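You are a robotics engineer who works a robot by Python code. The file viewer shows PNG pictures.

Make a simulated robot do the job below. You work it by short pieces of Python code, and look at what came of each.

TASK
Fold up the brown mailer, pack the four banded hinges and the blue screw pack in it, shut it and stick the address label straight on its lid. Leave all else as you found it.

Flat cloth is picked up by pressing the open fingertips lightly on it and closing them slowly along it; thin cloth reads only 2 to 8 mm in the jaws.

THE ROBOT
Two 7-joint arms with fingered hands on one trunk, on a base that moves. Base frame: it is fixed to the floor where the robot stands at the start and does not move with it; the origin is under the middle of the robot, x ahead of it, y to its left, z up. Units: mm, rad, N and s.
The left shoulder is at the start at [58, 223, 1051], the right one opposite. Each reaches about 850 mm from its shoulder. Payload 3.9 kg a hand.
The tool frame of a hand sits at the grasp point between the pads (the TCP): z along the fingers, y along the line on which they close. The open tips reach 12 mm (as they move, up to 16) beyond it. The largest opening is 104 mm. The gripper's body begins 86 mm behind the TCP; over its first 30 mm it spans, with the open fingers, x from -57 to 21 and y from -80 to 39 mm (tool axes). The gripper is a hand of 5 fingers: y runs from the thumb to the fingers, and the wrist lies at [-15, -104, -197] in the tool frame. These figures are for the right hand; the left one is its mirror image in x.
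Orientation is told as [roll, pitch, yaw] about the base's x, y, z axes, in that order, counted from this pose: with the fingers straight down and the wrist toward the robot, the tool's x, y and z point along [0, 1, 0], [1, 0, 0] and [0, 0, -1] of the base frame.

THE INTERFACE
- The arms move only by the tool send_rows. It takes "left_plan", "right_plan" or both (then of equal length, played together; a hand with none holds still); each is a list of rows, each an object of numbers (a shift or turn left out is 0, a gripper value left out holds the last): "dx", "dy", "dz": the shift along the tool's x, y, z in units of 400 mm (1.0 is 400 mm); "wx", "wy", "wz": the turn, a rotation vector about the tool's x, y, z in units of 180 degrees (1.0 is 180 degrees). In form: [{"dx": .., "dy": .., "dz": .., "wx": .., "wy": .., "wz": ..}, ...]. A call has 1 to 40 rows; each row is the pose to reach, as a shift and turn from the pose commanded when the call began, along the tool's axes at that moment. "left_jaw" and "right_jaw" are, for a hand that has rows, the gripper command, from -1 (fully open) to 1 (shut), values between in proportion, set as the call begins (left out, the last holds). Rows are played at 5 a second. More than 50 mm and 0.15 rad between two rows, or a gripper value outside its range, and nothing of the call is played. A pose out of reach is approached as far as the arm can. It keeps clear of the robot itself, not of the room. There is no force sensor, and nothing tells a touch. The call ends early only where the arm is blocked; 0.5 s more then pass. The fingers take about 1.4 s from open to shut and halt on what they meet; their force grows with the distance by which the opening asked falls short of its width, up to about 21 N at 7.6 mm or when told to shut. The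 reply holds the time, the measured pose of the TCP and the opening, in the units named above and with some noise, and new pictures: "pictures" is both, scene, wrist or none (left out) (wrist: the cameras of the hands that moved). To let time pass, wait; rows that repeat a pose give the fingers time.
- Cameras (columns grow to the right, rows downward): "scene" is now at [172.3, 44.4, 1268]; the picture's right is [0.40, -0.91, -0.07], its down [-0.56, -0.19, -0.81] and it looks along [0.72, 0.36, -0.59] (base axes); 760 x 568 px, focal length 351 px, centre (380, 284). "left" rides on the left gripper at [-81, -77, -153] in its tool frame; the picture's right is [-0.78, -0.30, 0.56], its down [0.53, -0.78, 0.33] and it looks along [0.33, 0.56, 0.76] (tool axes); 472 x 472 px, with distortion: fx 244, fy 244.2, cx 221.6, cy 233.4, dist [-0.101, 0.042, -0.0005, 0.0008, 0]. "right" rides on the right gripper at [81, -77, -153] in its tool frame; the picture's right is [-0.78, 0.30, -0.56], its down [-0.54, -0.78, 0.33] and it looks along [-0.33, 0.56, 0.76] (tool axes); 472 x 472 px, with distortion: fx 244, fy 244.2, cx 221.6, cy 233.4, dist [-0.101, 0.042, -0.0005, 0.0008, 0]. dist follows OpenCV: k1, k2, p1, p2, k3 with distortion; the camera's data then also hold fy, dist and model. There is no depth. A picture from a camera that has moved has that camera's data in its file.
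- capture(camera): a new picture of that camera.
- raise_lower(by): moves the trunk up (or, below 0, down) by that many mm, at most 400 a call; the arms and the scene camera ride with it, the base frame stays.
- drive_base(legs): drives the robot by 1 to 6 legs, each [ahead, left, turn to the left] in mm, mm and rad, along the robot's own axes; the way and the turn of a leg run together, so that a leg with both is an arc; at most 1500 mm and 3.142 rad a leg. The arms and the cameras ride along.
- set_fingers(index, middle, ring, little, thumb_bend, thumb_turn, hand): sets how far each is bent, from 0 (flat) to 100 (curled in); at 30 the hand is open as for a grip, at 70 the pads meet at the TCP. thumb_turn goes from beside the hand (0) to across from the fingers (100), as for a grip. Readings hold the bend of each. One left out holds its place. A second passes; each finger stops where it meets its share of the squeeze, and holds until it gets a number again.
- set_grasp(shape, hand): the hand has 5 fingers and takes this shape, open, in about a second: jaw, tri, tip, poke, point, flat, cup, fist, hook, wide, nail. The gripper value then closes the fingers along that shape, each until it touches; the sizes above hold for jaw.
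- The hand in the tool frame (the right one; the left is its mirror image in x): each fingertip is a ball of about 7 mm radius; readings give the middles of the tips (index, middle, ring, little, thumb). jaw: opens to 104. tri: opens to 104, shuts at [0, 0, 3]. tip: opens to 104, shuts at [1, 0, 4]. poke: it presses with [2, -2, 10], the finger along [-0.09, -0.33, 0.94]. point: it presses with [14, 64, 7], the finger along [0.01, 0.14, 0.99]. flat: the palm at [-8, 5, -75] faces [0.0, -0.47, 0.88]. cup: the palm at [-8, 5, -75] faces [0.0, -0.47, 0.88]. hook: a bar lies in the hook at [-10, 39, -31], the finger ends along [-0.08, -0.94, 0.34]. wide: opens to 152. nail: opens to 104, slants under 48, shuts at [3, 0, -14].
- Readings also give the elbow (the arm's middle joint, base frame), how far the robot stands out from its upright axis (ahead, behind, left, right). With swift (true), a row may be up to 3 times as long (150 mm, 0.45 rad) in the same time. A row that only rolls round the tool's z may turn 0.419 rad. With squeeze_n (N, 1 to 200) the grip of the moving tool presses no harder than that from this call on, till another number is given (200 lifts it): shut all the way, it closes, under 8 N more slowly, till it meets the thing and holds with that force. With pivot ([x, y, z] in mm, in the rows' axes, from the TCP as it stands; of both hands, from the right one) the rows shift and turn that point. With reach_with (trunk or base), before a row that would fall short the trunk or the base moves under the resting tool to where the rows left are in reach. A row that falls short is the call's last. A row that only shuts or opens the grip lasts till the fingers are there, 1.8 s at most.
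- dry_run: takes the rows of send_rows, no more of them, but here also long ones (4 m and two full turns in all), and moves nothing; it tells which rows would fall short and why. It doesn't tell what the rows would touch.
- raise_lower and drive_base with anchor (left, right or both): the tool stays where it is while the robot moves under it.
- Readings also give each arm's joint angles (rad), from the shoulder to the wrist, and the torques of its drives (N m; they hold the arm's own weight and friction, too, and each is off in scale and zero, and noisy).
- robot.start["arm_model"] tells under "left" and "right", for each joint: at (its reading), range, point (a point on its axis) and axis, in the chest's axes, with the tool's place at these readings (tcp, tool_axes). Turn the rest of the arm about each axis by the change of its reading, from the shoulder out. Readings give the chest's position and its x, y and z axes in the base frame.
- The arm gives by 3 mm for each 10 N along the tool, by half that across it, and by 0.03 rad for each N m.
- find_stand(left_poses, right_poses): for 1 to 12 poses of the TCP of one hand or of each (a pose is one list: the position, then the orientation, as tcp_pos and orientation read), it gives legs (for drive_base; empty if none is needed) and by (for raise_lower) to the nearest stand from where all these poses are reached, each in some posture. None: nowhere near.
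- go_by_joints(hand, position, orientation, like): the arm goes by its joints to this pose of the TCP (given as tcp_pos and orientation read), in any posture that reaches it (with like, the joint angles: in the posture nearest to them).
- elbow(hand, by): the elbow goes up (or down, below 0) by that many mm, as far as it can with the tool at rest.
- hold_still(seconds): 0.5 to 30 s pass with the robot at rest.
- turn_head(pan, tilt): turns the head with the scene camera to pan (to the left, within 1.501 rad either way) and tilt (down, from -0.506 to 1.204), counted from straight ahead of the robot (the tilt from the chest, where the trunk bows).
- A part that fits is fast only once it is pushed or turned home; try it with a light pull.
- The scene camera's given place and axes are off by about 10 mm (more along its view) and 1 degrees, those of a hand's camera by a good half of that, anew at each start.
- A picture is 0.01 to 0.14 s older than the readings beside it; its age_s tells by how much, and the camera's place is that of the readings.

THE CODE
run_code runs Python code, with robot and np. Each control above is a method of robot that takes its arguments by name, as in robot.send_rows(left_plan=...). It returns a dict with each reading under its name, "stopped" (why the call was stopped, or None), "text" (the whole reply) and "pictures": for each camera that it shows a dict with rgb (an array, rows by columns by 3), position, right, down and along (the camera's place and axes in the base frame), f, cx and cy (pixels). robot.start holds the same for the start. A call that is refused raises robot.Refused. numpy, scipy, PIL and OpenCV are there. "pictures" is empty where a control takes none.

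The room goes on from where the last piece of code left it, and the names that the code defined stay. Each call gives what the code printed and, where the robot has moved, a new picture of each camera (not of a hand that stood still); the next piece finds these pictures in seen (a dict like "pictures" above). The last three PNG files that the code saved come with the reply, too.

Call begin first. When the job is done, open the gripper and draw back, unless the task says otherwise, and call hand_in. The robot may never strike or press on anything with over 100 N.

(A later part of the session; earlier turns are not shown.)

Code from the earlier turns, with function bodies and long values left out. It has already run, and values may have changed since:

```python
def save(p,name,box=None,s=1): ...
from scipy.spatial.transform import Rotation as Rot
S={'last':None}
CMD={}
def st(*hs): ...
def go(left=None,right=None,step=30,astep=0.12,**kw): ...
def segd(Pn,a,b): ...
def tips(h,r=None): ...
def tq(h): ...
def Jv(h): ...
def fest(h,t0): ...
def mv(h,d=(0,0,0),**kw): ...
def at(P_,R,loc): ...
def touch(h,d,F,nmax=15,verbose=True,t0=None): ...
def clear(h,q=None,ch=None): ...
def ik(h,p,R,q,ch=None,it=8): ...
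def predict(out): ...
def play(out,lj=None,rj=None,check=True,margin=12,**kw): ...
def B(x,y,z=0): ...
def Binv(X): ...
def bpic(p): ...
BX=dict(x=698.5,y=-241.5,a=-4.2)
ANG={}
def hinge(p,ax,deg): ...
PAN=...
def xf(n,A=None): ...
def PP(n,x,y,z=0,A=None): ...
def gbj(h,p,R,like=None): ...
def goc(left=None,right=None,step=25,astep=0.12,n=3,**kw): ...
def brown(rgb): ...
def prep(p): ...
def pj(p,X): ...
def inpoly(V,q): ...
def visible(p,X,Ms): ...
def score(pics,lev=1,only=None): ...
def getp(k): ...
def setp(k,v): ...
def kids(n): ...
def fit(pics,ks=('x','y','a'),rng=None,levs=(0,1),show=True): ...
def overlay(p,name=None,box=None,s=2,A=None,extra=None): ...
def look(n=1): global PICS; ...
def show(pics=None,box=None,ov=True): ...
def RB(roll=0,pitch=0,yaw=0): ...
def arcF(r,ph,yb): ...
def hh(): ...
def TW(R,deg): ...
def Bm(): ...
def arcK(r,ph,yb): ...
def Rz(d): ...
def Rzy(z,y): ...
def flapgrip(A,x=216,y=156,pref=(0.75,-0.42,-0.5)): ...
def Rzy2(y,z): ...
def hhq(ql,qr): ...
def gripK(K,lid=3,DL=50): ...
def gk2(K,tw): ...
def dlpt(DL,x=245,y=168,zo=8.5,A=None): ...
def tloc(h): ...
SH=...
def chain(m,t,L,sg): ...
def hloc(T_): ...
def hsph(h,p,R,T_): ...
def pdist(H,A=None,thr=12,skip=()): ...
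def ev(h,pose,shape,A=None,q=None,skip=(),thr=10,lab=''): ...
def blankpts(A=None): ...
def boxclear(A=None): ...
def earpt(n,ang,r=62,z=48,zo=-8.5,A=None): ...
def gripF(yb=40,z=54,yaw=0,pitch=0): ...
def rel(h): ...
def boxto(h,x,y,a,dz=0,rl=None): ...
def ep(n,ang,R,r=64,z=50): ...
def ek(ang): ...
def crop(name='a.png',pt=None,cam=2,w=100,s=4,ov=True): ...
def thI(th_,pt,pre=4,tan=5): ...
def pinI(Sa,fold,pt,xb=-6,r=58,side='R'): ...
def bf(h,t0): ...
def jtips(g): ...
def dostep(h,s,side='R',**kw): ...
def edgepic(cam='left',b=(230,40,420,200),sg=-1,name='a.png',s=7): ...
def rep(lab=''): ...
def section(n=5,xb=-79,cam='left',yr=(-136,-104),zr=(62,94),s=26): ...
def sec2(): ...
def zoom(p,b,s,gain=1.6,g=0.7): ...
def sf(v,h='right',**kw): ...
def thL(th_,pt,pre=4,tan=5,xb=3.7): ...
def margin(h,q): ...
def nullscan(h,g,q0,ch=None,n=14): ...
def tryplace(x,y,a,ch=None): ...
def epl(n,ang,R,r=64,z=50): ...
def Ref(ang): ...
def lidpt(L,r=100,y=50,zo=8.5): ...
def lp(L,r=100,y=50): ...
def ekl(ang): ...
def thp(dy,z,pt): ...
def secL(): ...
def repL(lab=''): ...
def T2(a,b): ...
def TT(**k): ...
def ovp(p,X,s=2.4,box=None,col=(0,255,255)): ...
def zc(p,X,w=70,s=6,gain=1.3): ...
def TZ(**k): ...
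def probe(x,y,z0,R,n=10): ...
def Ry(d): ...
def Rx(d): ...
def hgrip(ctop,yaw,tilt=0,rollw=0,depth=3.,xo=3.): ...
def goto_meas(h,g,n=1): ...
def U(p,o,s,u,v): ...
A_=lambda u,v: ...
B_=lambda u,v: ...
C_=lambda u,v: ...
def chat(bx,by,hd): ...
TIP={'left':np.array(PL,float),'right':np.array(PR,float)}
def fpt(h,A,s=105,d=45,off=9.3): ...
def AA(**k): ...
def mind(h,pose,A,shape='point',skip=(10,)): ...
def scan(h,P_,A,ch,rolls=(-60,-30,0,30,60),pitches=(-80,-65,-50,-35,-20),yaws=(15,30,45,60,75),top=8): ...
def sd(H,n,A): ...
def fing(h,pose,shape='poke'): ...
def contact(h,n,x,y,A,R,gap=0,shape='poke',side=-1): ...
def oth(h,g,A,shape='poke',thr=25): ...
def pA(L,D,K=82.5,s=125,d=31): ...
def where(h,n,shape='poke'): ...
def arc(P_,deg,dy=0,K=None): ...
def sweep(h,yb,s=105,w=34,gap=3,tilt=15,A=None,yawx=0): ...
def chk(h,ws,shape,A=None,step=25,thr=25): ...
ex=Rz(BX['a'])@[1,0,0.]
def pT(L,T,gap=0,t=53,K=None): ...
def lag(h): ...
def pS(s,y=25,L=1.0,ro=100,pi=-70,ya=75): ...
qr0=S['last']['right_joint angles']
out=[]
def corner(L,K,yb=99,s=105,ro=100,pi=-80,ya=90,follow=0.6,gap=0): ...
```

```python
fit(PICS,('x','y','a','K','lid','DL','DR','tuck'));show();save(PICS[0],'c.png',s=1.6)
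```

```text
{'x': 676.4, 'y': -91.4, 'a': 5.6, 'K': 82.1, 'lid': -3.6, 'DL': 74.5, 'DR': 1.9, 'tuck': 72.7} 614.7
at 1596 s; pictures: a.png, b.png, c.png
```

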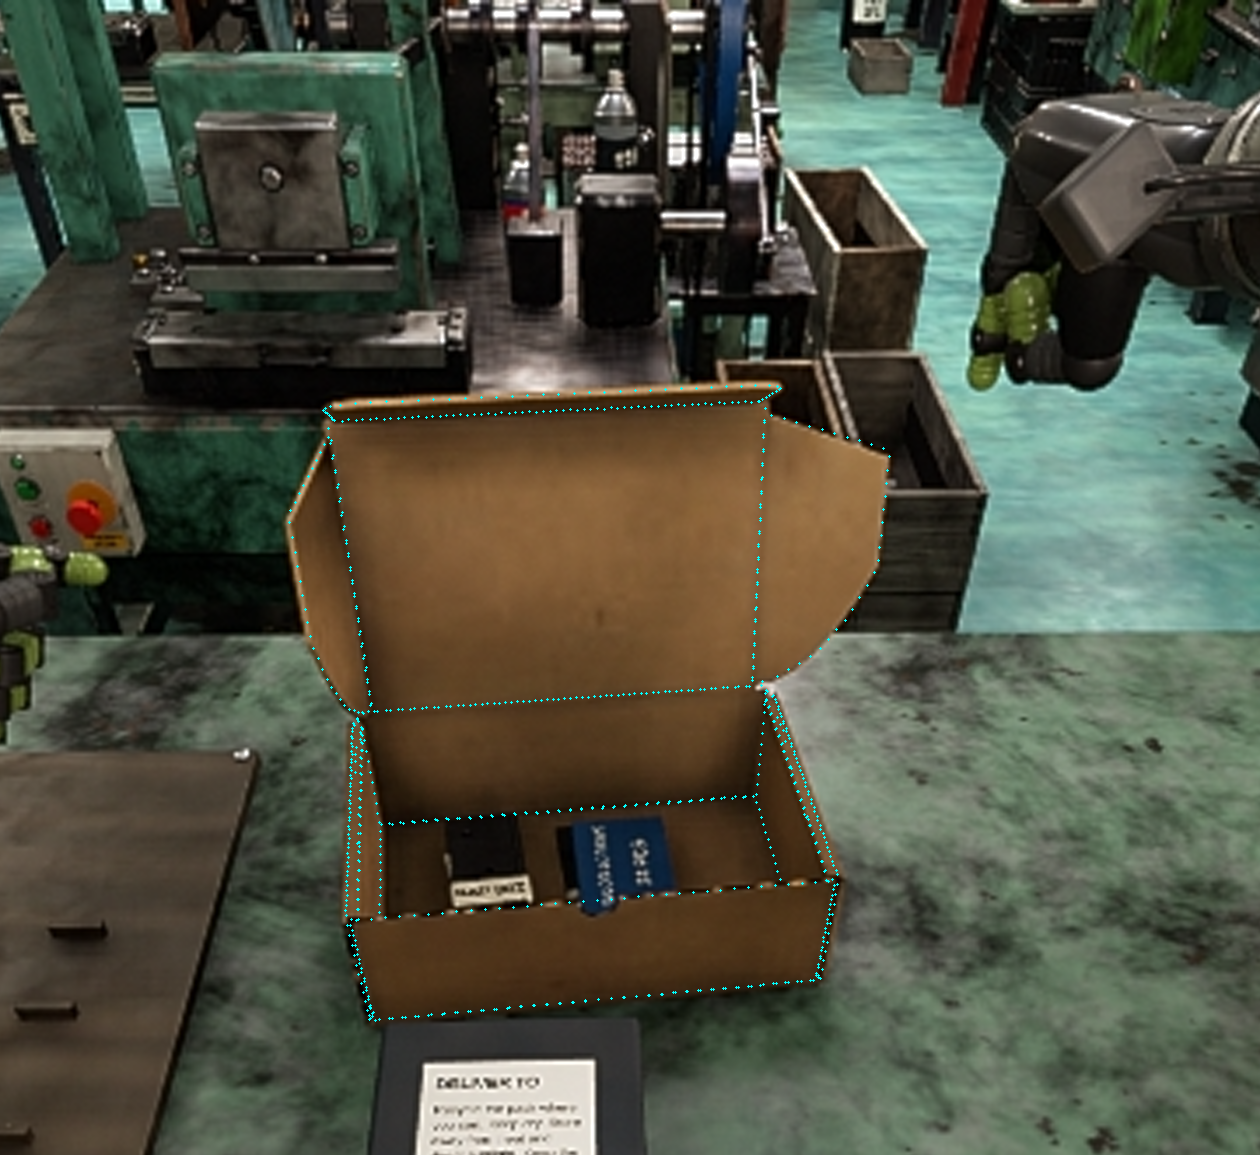

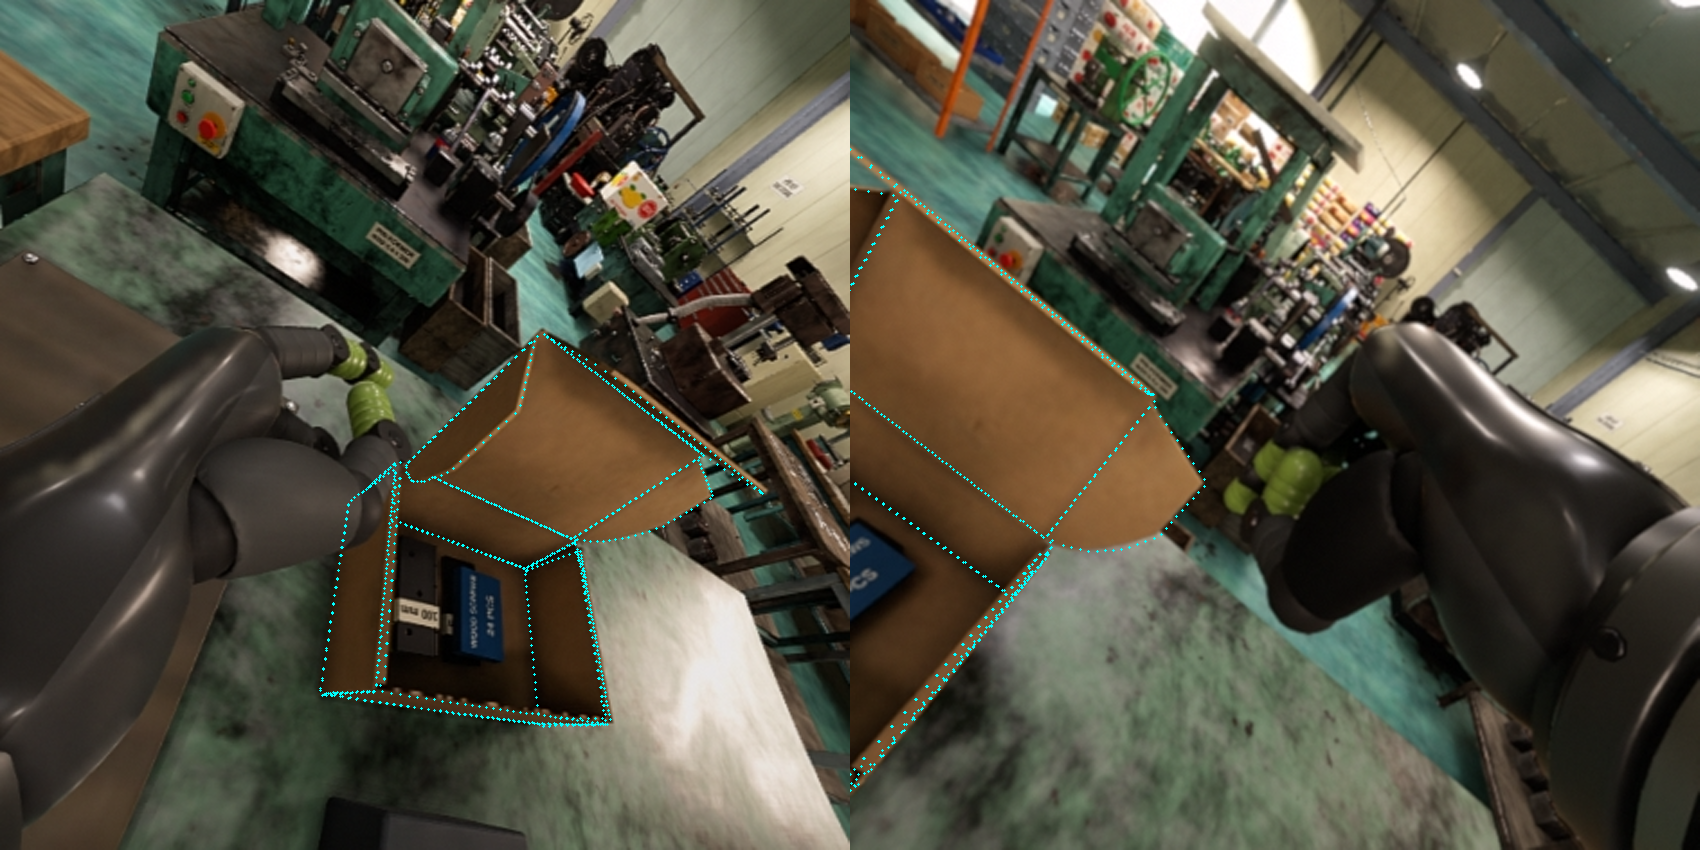

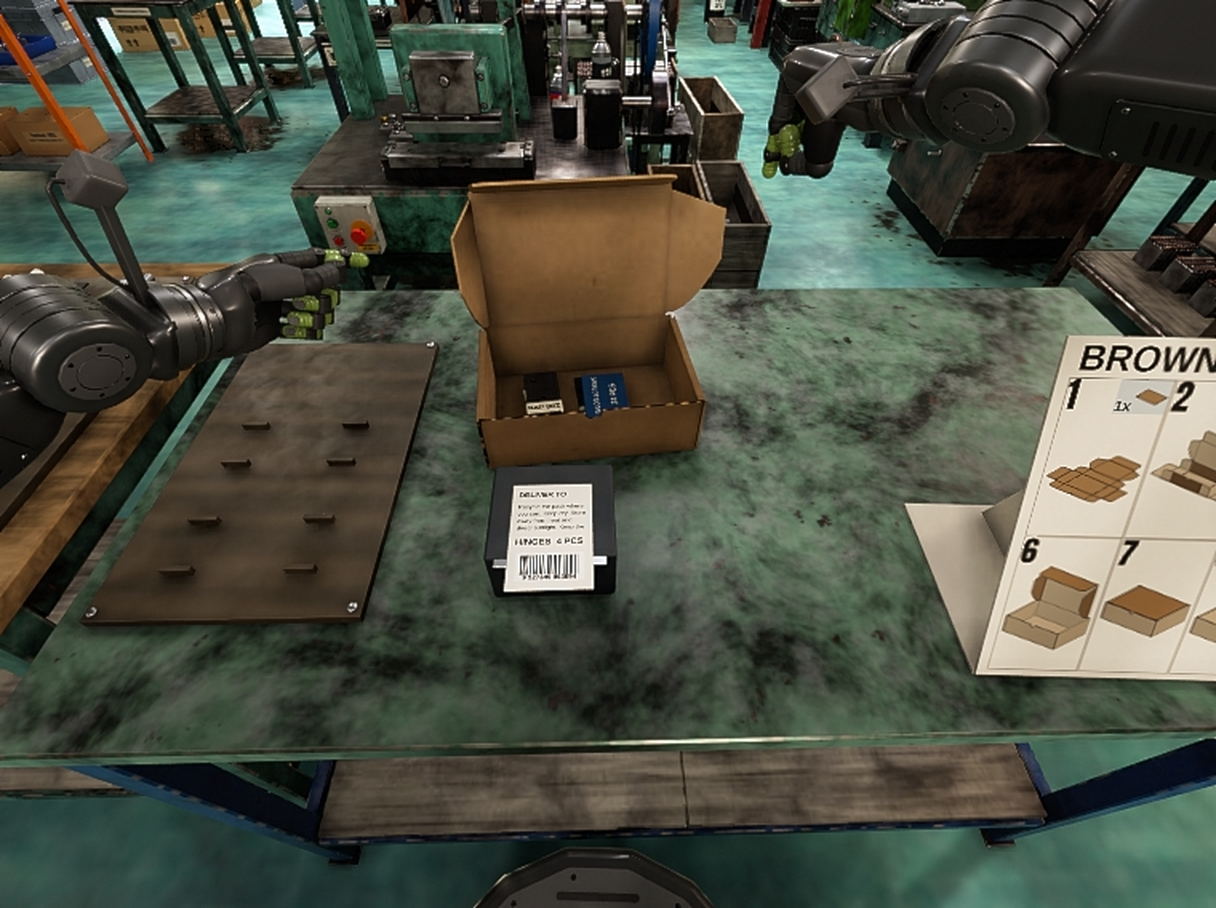

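```python
ex=Rz(BX['a'])@np.array([1.,0,0]);ey=Rz(BX['a'])@np.array([0,1.,0]);ez=np.array([0,0,1.])
g=pS(120,25,-1.0);print(g[0])
wsL=[(g[0]-ex*75+ey*110+ez*0,g[1]),(g[0]-ex*75,g[1]),(g[0]-ex*20,g[1]),g]
print(CMD['left'][0])
chk('left',wsL,'point')
for w in wsL: print(oth('left',w,ANG,'point'))
for pit in (-28,-35):
  for D in (2,20,40,60,80,95,105):
    A=AA(DR=D,lid=-1);R=RB(0,pit,12)
    gR,off=contact('right','DR',159.5+118,-114-52,A,R)
    print(pit,D,gR[0].round(),off,oth('right',gR,A));
```

```text
[715.538 -78.081 993.917]
[ 620.  110. 1010.]
left {'DL': (12, 10), 'lid': (6, 10)} [423 106  79] 0.0 [ 1.2  0.4 -0.8  1.5  0.7 -0.8  1.8]
({}, {'DL': (12, 10)})
({}, {})
({}, {})
({'lid': (23, 0), 'DL': (19, 5)}, {'lid': (6, 10)})
-28 2 [ 809. -249.  995.] 9.0 ({'DR': (4, 1)}, {'DR': (1, 10)})
-28 20 [ 793. -250.  997.] 9.0 ({'DR': (3, 1)}, {'DR': (1, 10)})
-28 40 [ 775. -245. 1000.] 8.5 ({'DR': (5, 1)}, {'DR': (0, 10)})
-28 60 [ 761. -236. 1002.] 10.0 ({'tuck': (24, 0), 'DR': (9, 4)}, {'DR': (1, 0)})
-28 80 [ 751. -223. 1004.] 12.0 ({'tuck': (11, 0), 'DR': (11, 0)}, {'tuck': (19, 0), 'DR': (1, 0)})
-28 95 [ 746. -212. 1004.] 14.0 ({'tuck': (2, 0), 'DR': (12, 0)}, {'tuck': (13, 0), 'DR': (1, 0)})
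-28 105 [ 744. -204. 1004.] 15.0 ({'tuck': (-3, 0), 'DR': (12, 0)}, {'tuck': (12, 0), 'DR': (1, 0)})
-35 2 [ 809. -249.  995.] 9.0 ({'DR': (4, 1)}, {'DR': (1, 10)})
-35 20 [ 793. -250.  997.] 9.0 ({'DR': (2, 1)}, {'DR': (1, 10)})
-35 40 [ 775. -246. 1000.] 9.0 ({'DR': (3, 1)}, {'DR': (1, 10)})
-35 60 [ 761. -236. 1002.] 10.5 ({'DR': (9, 4)}, {'DR': (1, 0)})
-35 80 [ 751. -223. 1003.] 12.0 ({'tuck': (14, 0), 'DR': (13, 0)}, {'tuck': (20, 0), 'DR': (1, 0)})
-35 95 [ 746. -211. 1004.] 13.0 ({'tuck': (6, 0), 'DR': (14, 0)}, {'tuck': (14, 0), 'DR': (1, 0)})
-35 105 [ 744. -202. 1004.] 13.5 ({'tuck': (1, 0), 'DR': (14, 0)}, {'tuck': (12, 0), 'DR': (0, 0)})
at 1596 s; pictures: none, as the robot has not moved
```

```python
wsL=[(g[0]-ex*85+ey*110,g[1]),(g[0]-ex*85,g[1]),(g[0]-ex*20,g[1]),g]
chk('left',wsL,'point')
go(left=wsL,step=20)
R=RB(0,-30,12)
gR,off=contact('right','DR',159.5+118,-114-52,ANG,R,gap=12);print(gR[0],off,oth('right',gR,ANG))
wsR=[(gR[0]+[0,0,90],R),(gR[0]+[0,0,50],R)]
chk('right',wsR,'poke')
for dz in (50,40,30,20,10,0): print(dz,oth('right',(gR[0]+[0,0,dz],R),ANG))
```

```text
left {'DL': (19, 5), 'lid': (6, 10)} [420 102  77] 0.0 [ 1.2  0.4 -0.8  1.5  0.7 -0.8  1.8]
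[ 826.103 -247.662  991.137] 21.0 ({'DR': (1, 1)}, {'DR': (13, 10)})
right {'DR': (23, 10)} [ 55 278 273] 0.002 [ 1.9  0.3 -1.8  0.6  1.8 -0.4  0. ]
50 ({}, {'DR': (23, 10)})
40 ({}, {'DR': (15, 10)})
30 ({}, {'DR': (10, 10)})
20 ({'DR': (18, 4)}, {'DR': (9, 10)})
10 ({'DR': (10, 1)}, {'DR': (11, 10)})
0 ({'DR': (1, 1)}, {'DR': (13, 10)})
at 1600 s; pictures: scene, left
```

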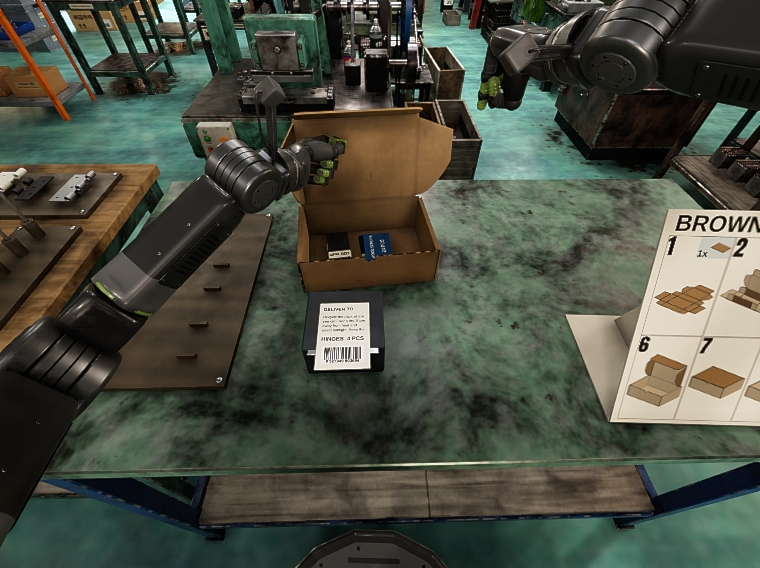

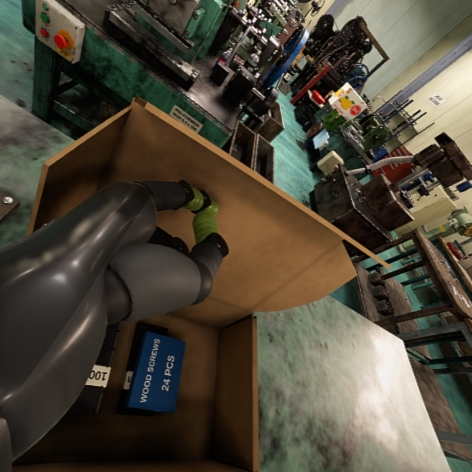

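```python
go(right=wsR,step=20)
t0=tq('right')
for dz in (40,30,22,15,10):
    go(right=(gR[0]+[0,0,dz],R),step=8);print(dz,lag('right'),fest('right',t0).round(1))
look();fit(PICS,('lid','DR'));where('right','DR');show(box=(330,20,560,230))
```

```text
40 [-1.9  0.4 -0.4] [-0.9  0.2  0. ]
30 [-2.1  0.3 -0.6] [-2.4  0.   0.6]
22 [0.5 0.7 1. ] [-3.5 -0.6  1.1]
15 [-0.7 -0.3 -0.3] [-3.2 -0.6  1.1]
10 [-0.4  0.3  0.9] [-2.5 -0.2  0.6]
{'lid': -4.4, 'DR': 1.1} 420.1
right DR min d 6.8 at 13 s,y,z [ 128.8 -166.1  -15.8] tip [ 128.8 -166.1  -15.8]
at 1607 s; pictures: scene, right, a.png, b.png
```

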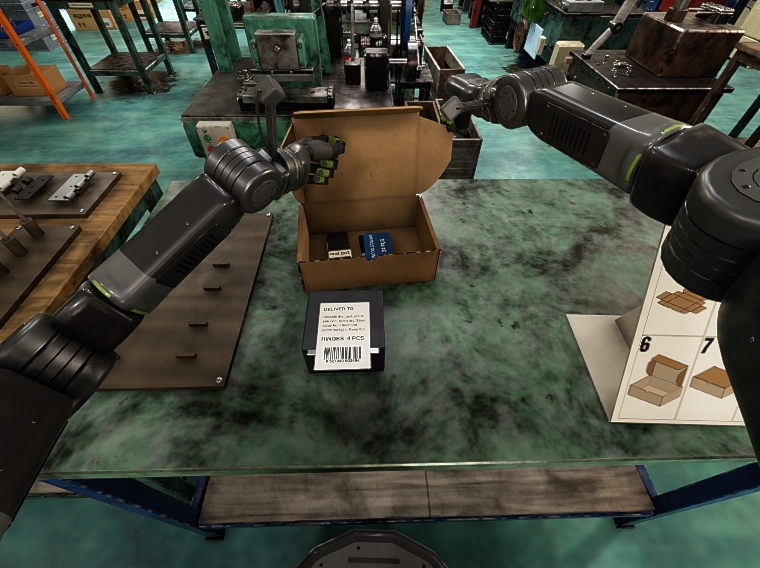

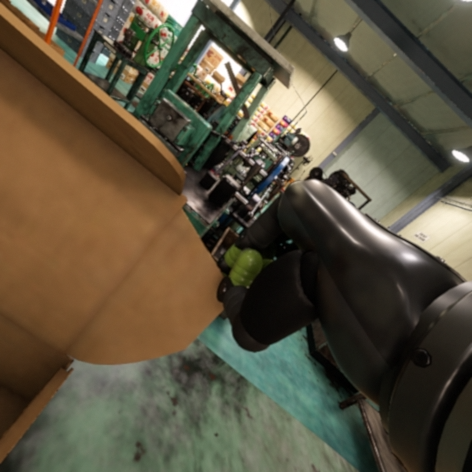

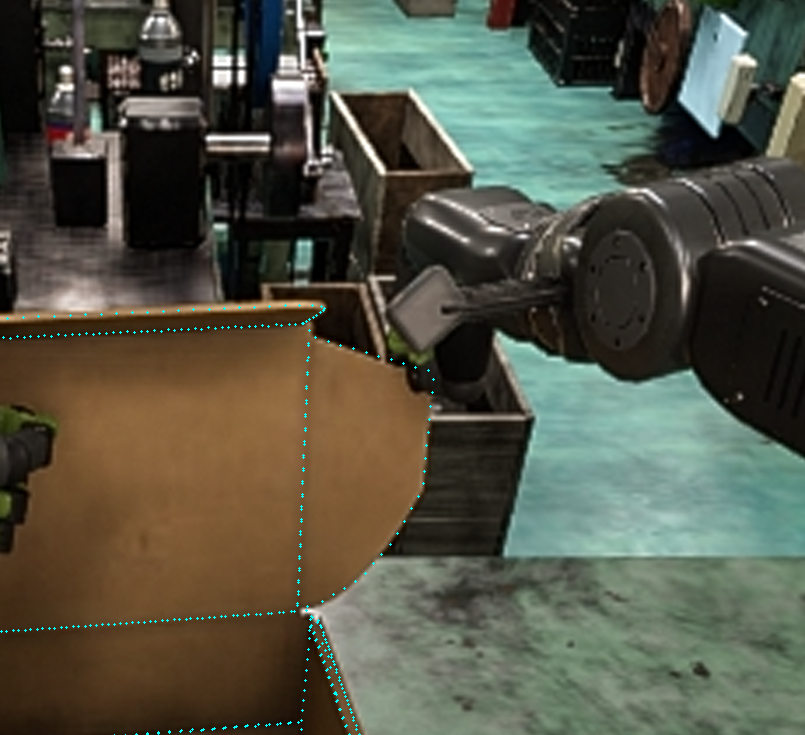

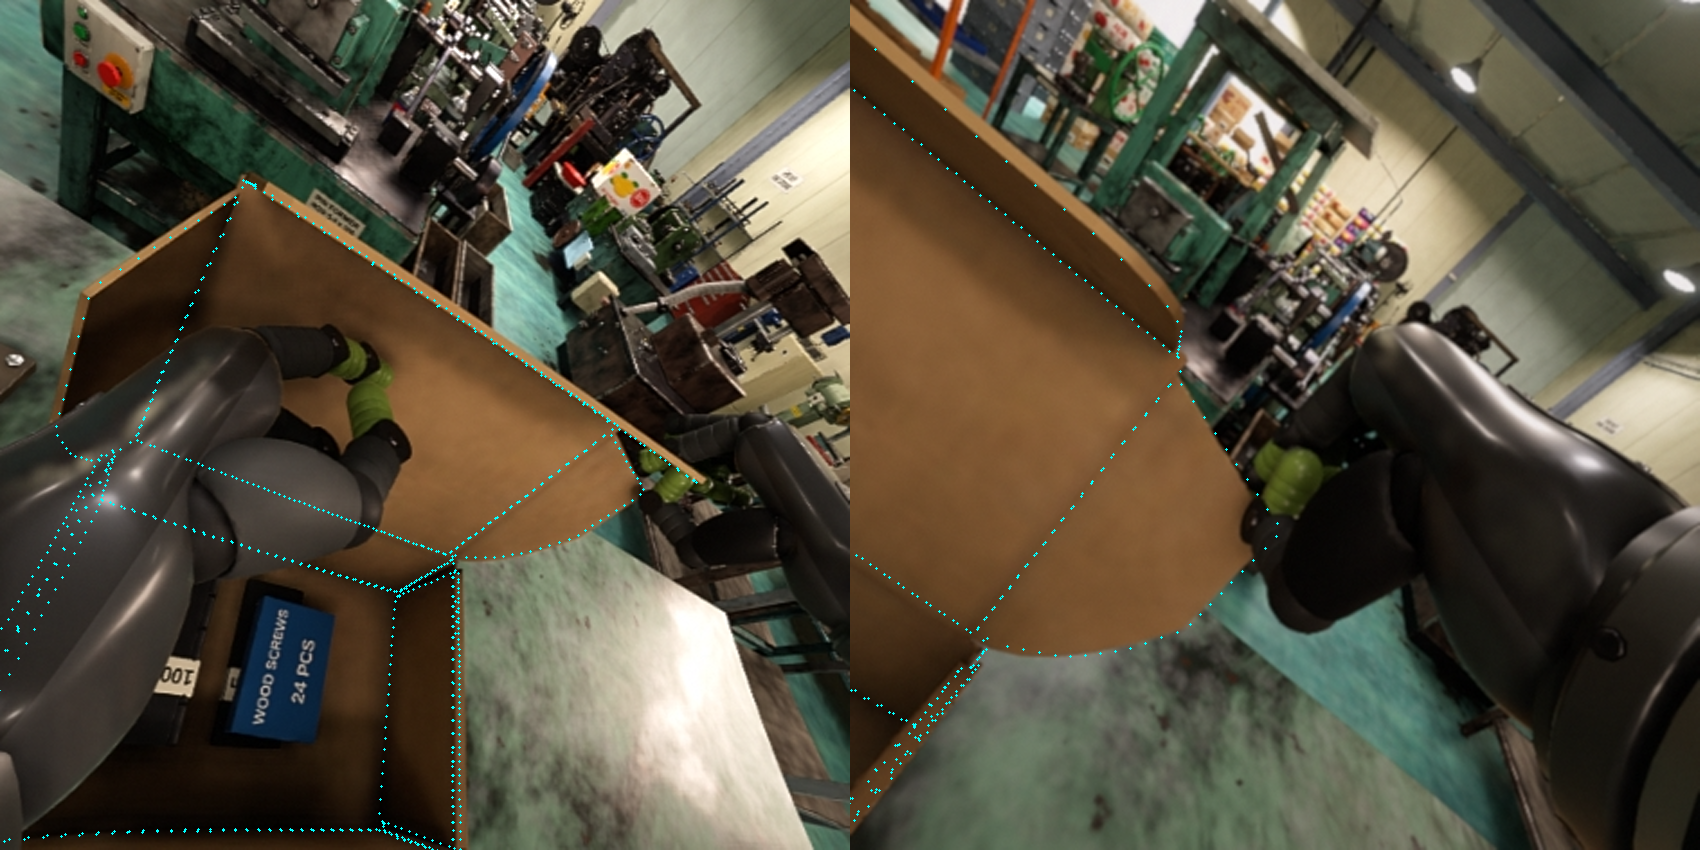

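```python
def pD(D,L=-1,s=119,t=52,R=R,K=None,gap=0):
    A=AA(DR=D,lid=L,K=K or ANG['K']);return contact('right','DR',159.5+s,-114-t,A,R,gap=gap)[0]
t0=tq('right');t0l=tq('left')
for D,L,s in ((2,-4,121),(4,-1,120),(12,-1,119),(22,-1,119),(34,-1,119),(46,-1,119)):
    go(right=pD(D,L,s),step=7);print(D,lag('right'),fest('right',t0).round(1),fest('left',t0l).round(1))
look();fit(PICS,('x','y','a','K','lid','DR'),rng=dict(DR=(10,70)));where('right','DR');show(box=(270,40,520,300))
```

```text
2 [-2.2  0.3  0.1] [0.3 0.5 0.9] [-2.2  1.7  0.9]
4 [0.1 0.1 0.5] [ 1.6  1.  -0.2] [-3.3  1.6  1.2]
12 [-0.3  0.7  0.5] [-0.5  1.   2. ] [-3.6  0.4  0.9]
22 [-1.9 -2.9  0.6] [-5.4 -0.5  2.8] [-5.8  1.2  1.4]
34 [-1.3  0.5  0.6] [-1.4 -0.8  2.1] [-3.1  0.1  1.3]
46 [-1.  -0.   0.2] [-2.1 -0.8  1.6] [-3.  -0.5  1. ]
{'x': 673.8, 'y': -91.5, 'a': 4.9, 'K': 84.1, 'lid': -6.5, 'DR': 52.4} 522.2
right DR min d 2.9 at 5 s,y,z [ 140.  -159.6  -13. ] tip [ 118.1 -164.9  -13.2]
at 1612 s; pictures: scene, right, left, a.png, b.png
```

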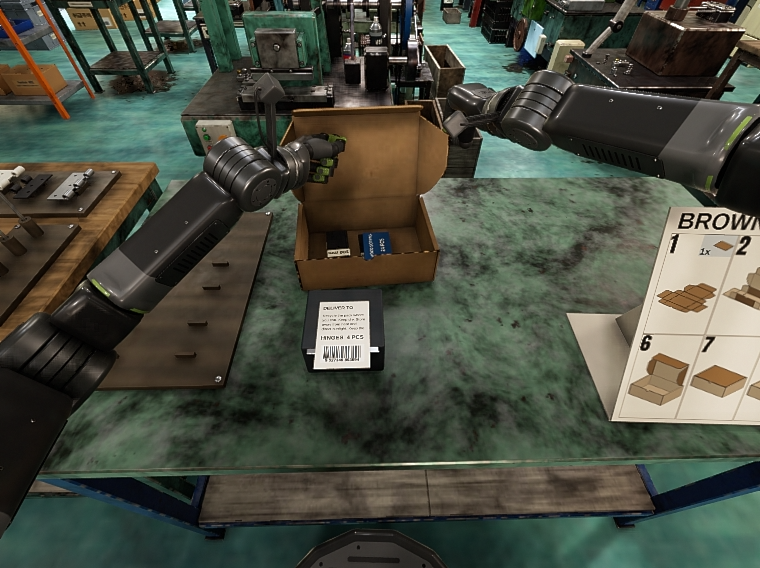

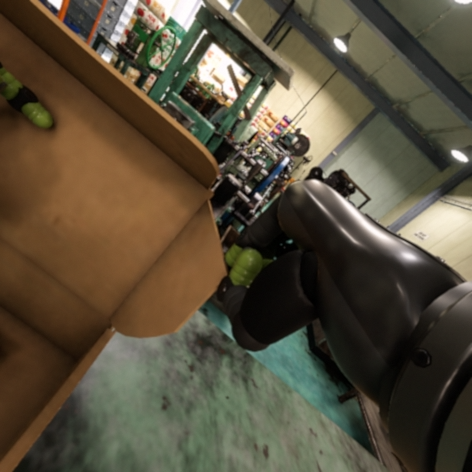

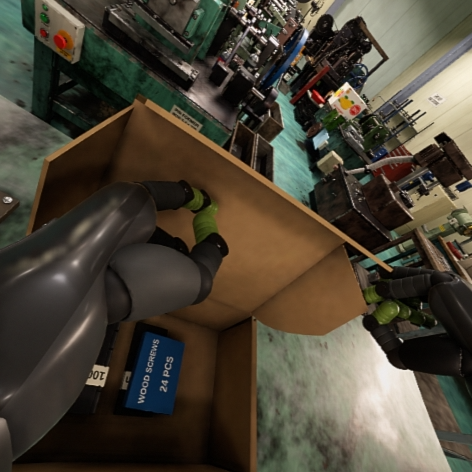

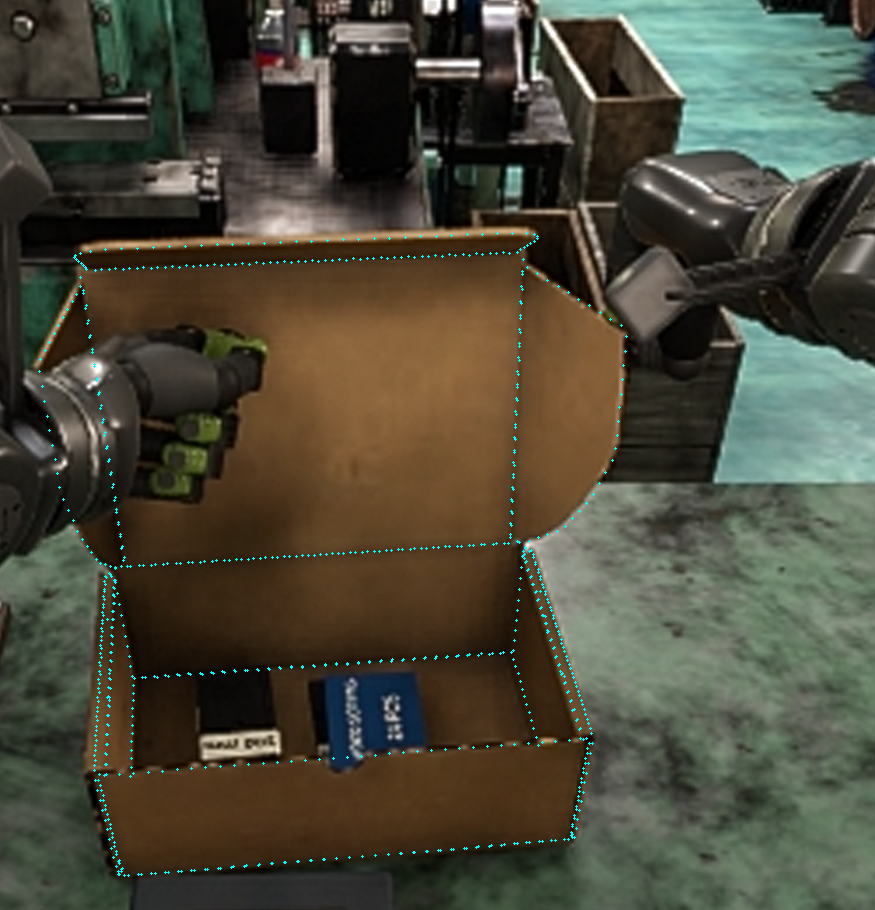

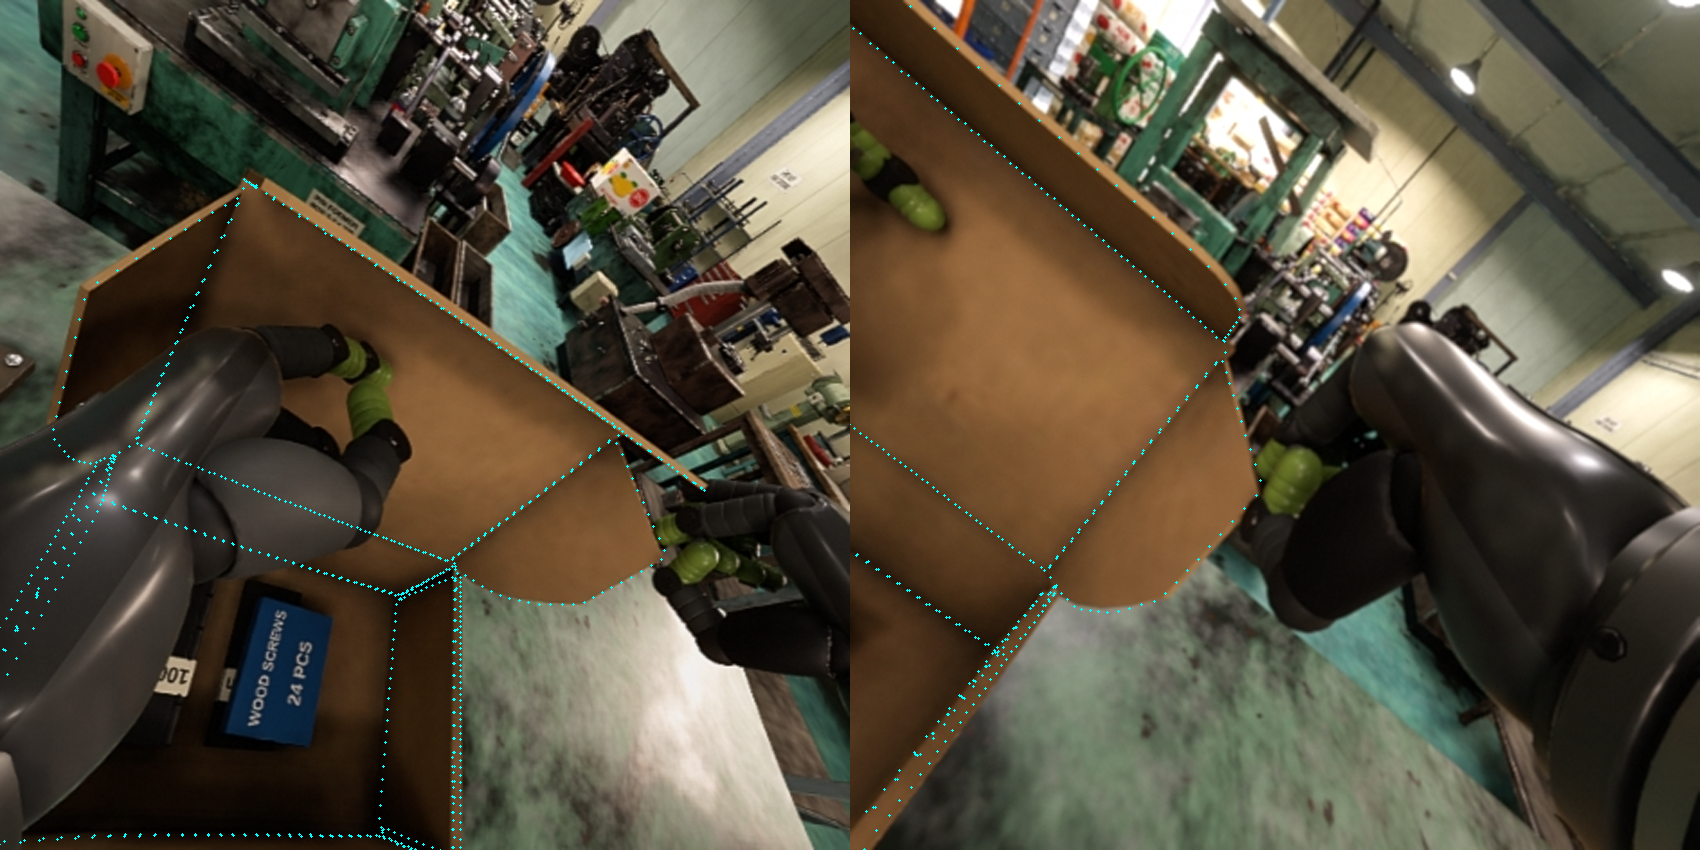

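```python
Lc=ANG['lid'];R2=RB(0,-38,12)
for D in (60,75,90,100,108):
    gq=pD(D,Lc,114,50,R2);print(D,gq[0].round(),oth('right',gq,AA(DR=D)))
q=chk('right',[pD(D,Lc,114,50,R2) for D in (60,75,90,100)],'poke')
```

```text
60 [ 763. -238.  999.] ({'DR': (7, 4)}, {'DR': (1, 0)})
75 [ 755. -228. 1000.] ({'tuck': (20, 0), 'DR': (9, 0)}, {'DR': (0, 0)})
90 [ 749. -216. 1001.] ({'tuck': (13, 0), 'DR': (10, 0)}, {'tuck': (19, 0), 'DR': (0, 0)})
100 [ 747. -207. 1002.] ({'tuck': (9, 0), 'DR': (11, 0)}, {'tuck': (17, 0), 'DR': (1, 0)})
108 [ 746. -200. 1002.] ({'tuck': (6, 0), 'DR': (12, 0)}, {'tuck': (17, 0), 'DR': (0, 0)})
right {'DR': (-6, 0), 'tuck': (9, 0)} [ 15 179 225] 0.001 [ 1.8  0.5 -1.7  1.4  0.5 -0.5  1.3]
at 1612 s; pictures: none, as the robot has not moved
```

```python
print(clear('right'),S['last']['right_joint angles'])
R2=RB(0,-34,12)
for D,s,Rr in ((56,117,RB(0,-32,12)),(66,115,R2),(76,114,R2),(86,113,R2),(95,112,R2)):
    goc(right=pD(D,Lc,s,50,Rr),step=7,check=False);print(D,lag('right'),fest('right',t0).round(1),fest('left',t0l).round(1),clear('right'))
look();fit(PICS,('x','y','a','K','lid','DR'),rng=dict(DR=(60,115)));where('right','DR');show(box=(270,40,520,300))
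```

```text
[ 51 221 236] [1.957, 0.456, -2.016, 1.15, 1.145, -0.319, 0.855]
56 [-1.4 -0.5 -0.7] [-4.5 -2.   3.9] [-2.7  0.3  1.4] [ 42 212 234]
66 [-1.7 -0.5  0.7] [-0.8 -0.6  2. ] [-2.8  1.1  1.5] [ 34 202 231]
76 [-0.9 -0.6  0.9] [-0.4 -0.4  2.1] [-2.8  0.9  0.8] [ 35 199 231]
86 [-1.7 -0.4  0.2] [-1.  -0.5  1.8] [-0.3  0.2  0.2] [ 35 196 232]
95 [-2.1 -1.4 -1.3] [0.3 0.  0.9] [-0.7  0.2  0.2] [ 35 191 230]
{'x': 674.6, 'y': -91.0, 'a': 4.7, 'K': 83.8, 'lid': -6.0, 'DR': 88.4} 537.0
right DR min d -4.2 at 4 s,y,z [ 136.3 -165.7   -6.1] tip [ 110.3 -167.5   -9.1]
at 1617 s; pictures: scene, right, a.png, b.png
```

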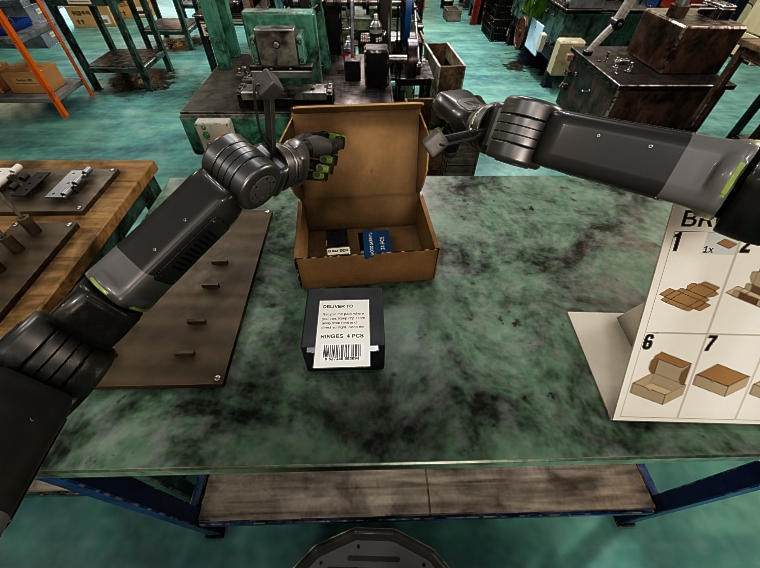

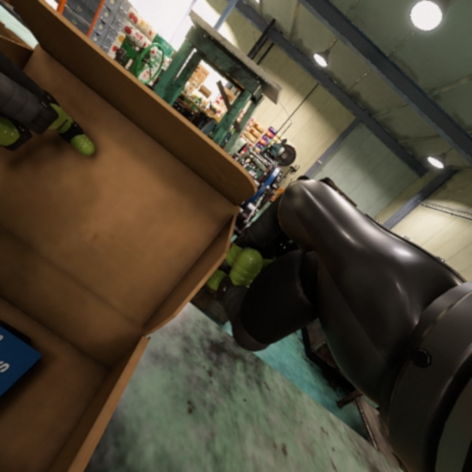

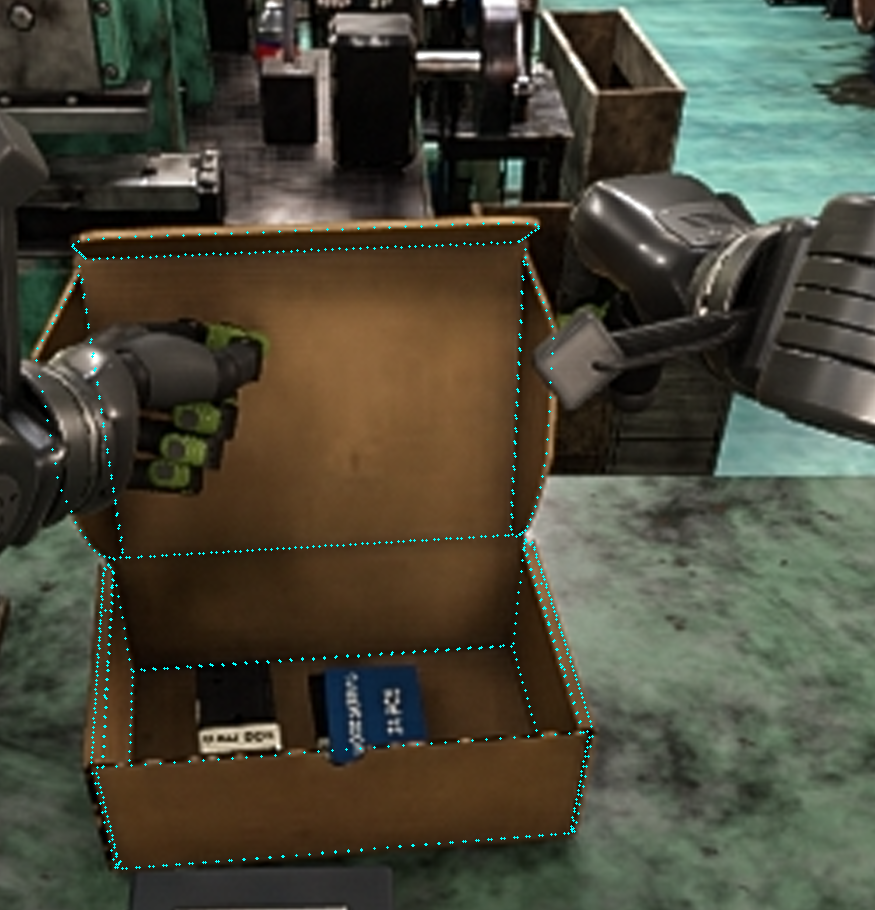

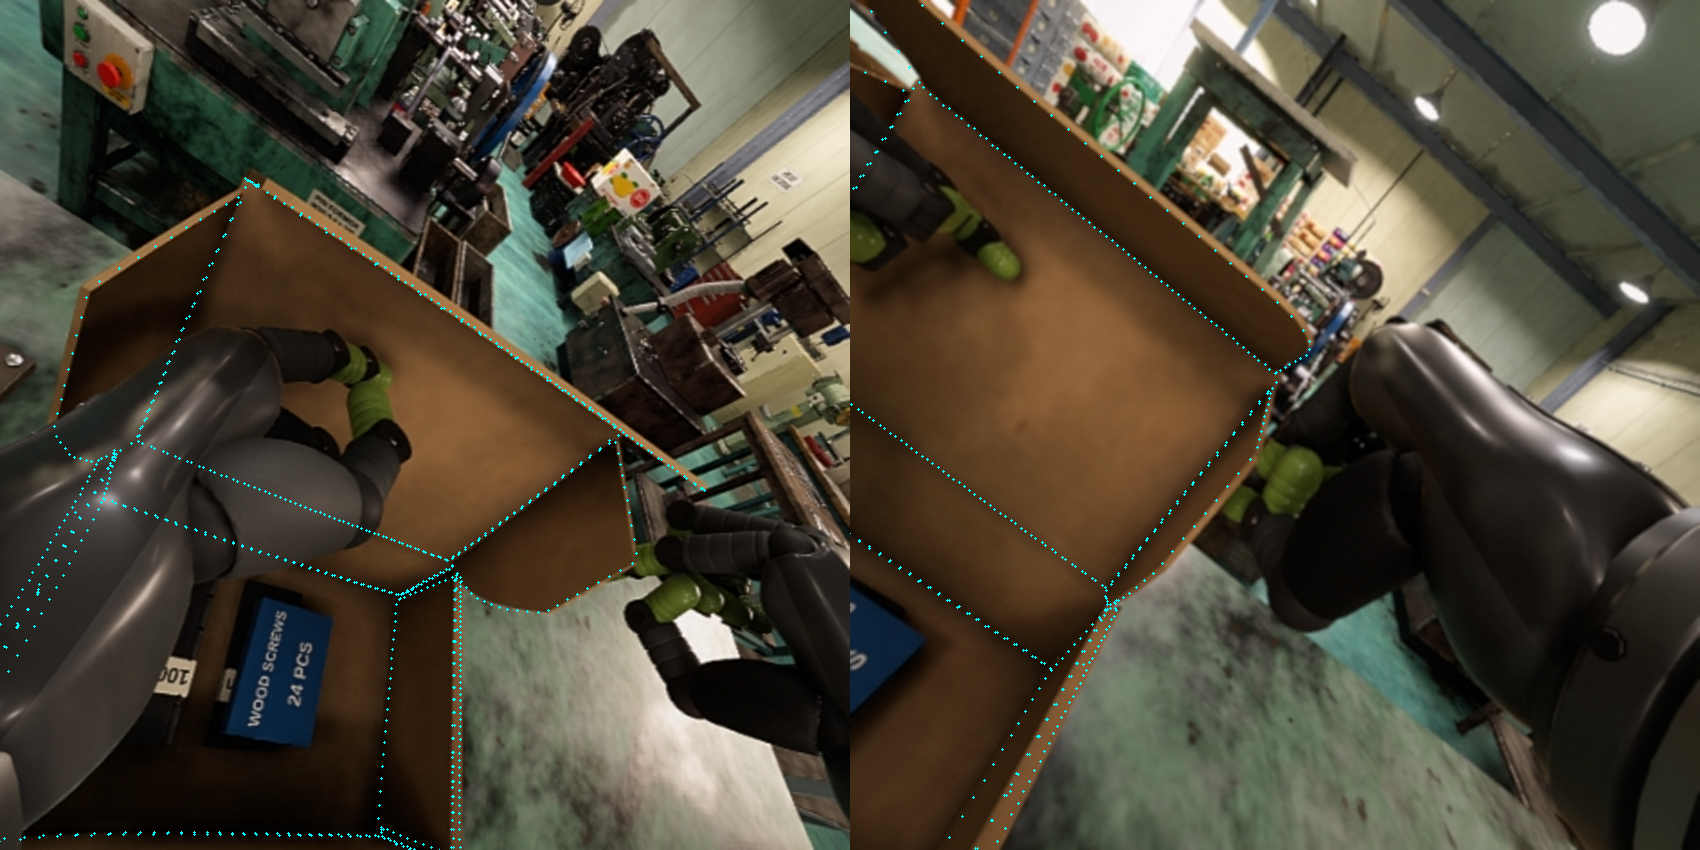

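```python
Lc=ANG['lid'];R3=RB(0,-38,20)
ws=[pD(D,Lc,110,50,Rr) for D,Rr in ((102,RB(0,-36,16)),(110,R3),(118,R3))]
for w,D in zip(ws,(102,110,118)): print(oth('right',w,AA(DR=D)))
for w in ws:
    goc(right=w,step=7,check=False);print(lag('right'),fest('right',t0).round(1),fest('left',t0l).round(1),clear('right'))
look();fit(PICS,('x','y','a','K','lid','DR'),rng=dict(DR=(80,135)));where('right','DR');show(box=(270,40,520,300))
```

```text
({'tuck': (10, 0), 'DR': (8, 0)}, {'tuck': (20, 0), 'DR': (0, 0)})
({'tuck': (10, 0), 'DR': (9, 0)}, {'tuck': (21, 0), 'DR': (0, 0)})
({'tuck': (7, 0), 'DR': (10, 0)}, {'tuck': (20, 0), 'DR': (1, 0)})
[-3.6 -0.3 -0.7] [0.8 0.3 2. ] [ 0.4  0.6 -0.2] [ 29 184 226]
  low clearance right [ 22 180 224]
[-3.2 -0.6 -0.3] [-0.  -0.5  1.2] [ 0.6 -0.2  0.1] [ 22 180 224]
  low clearance right [ 21 178 225]
[-1.5 -1.2 -0.1] [ 0.2 -0.3  1.4] [ 1.7 -1.1 -0.6] [ 21 178 225]
{'x': 672.9, 'y': -90.6, 'a': 4.5, 'K': 80.9, 'lid': -3.5, 'DR': 106.7} 533.4
right DR min d -7.5 at 6 s,y,z [ 127.9 -168.5   -2.5] tip [ 109.3 -169.5   -6.4]
at 1619 s; pictures: scene, right, a.png, b.png
```

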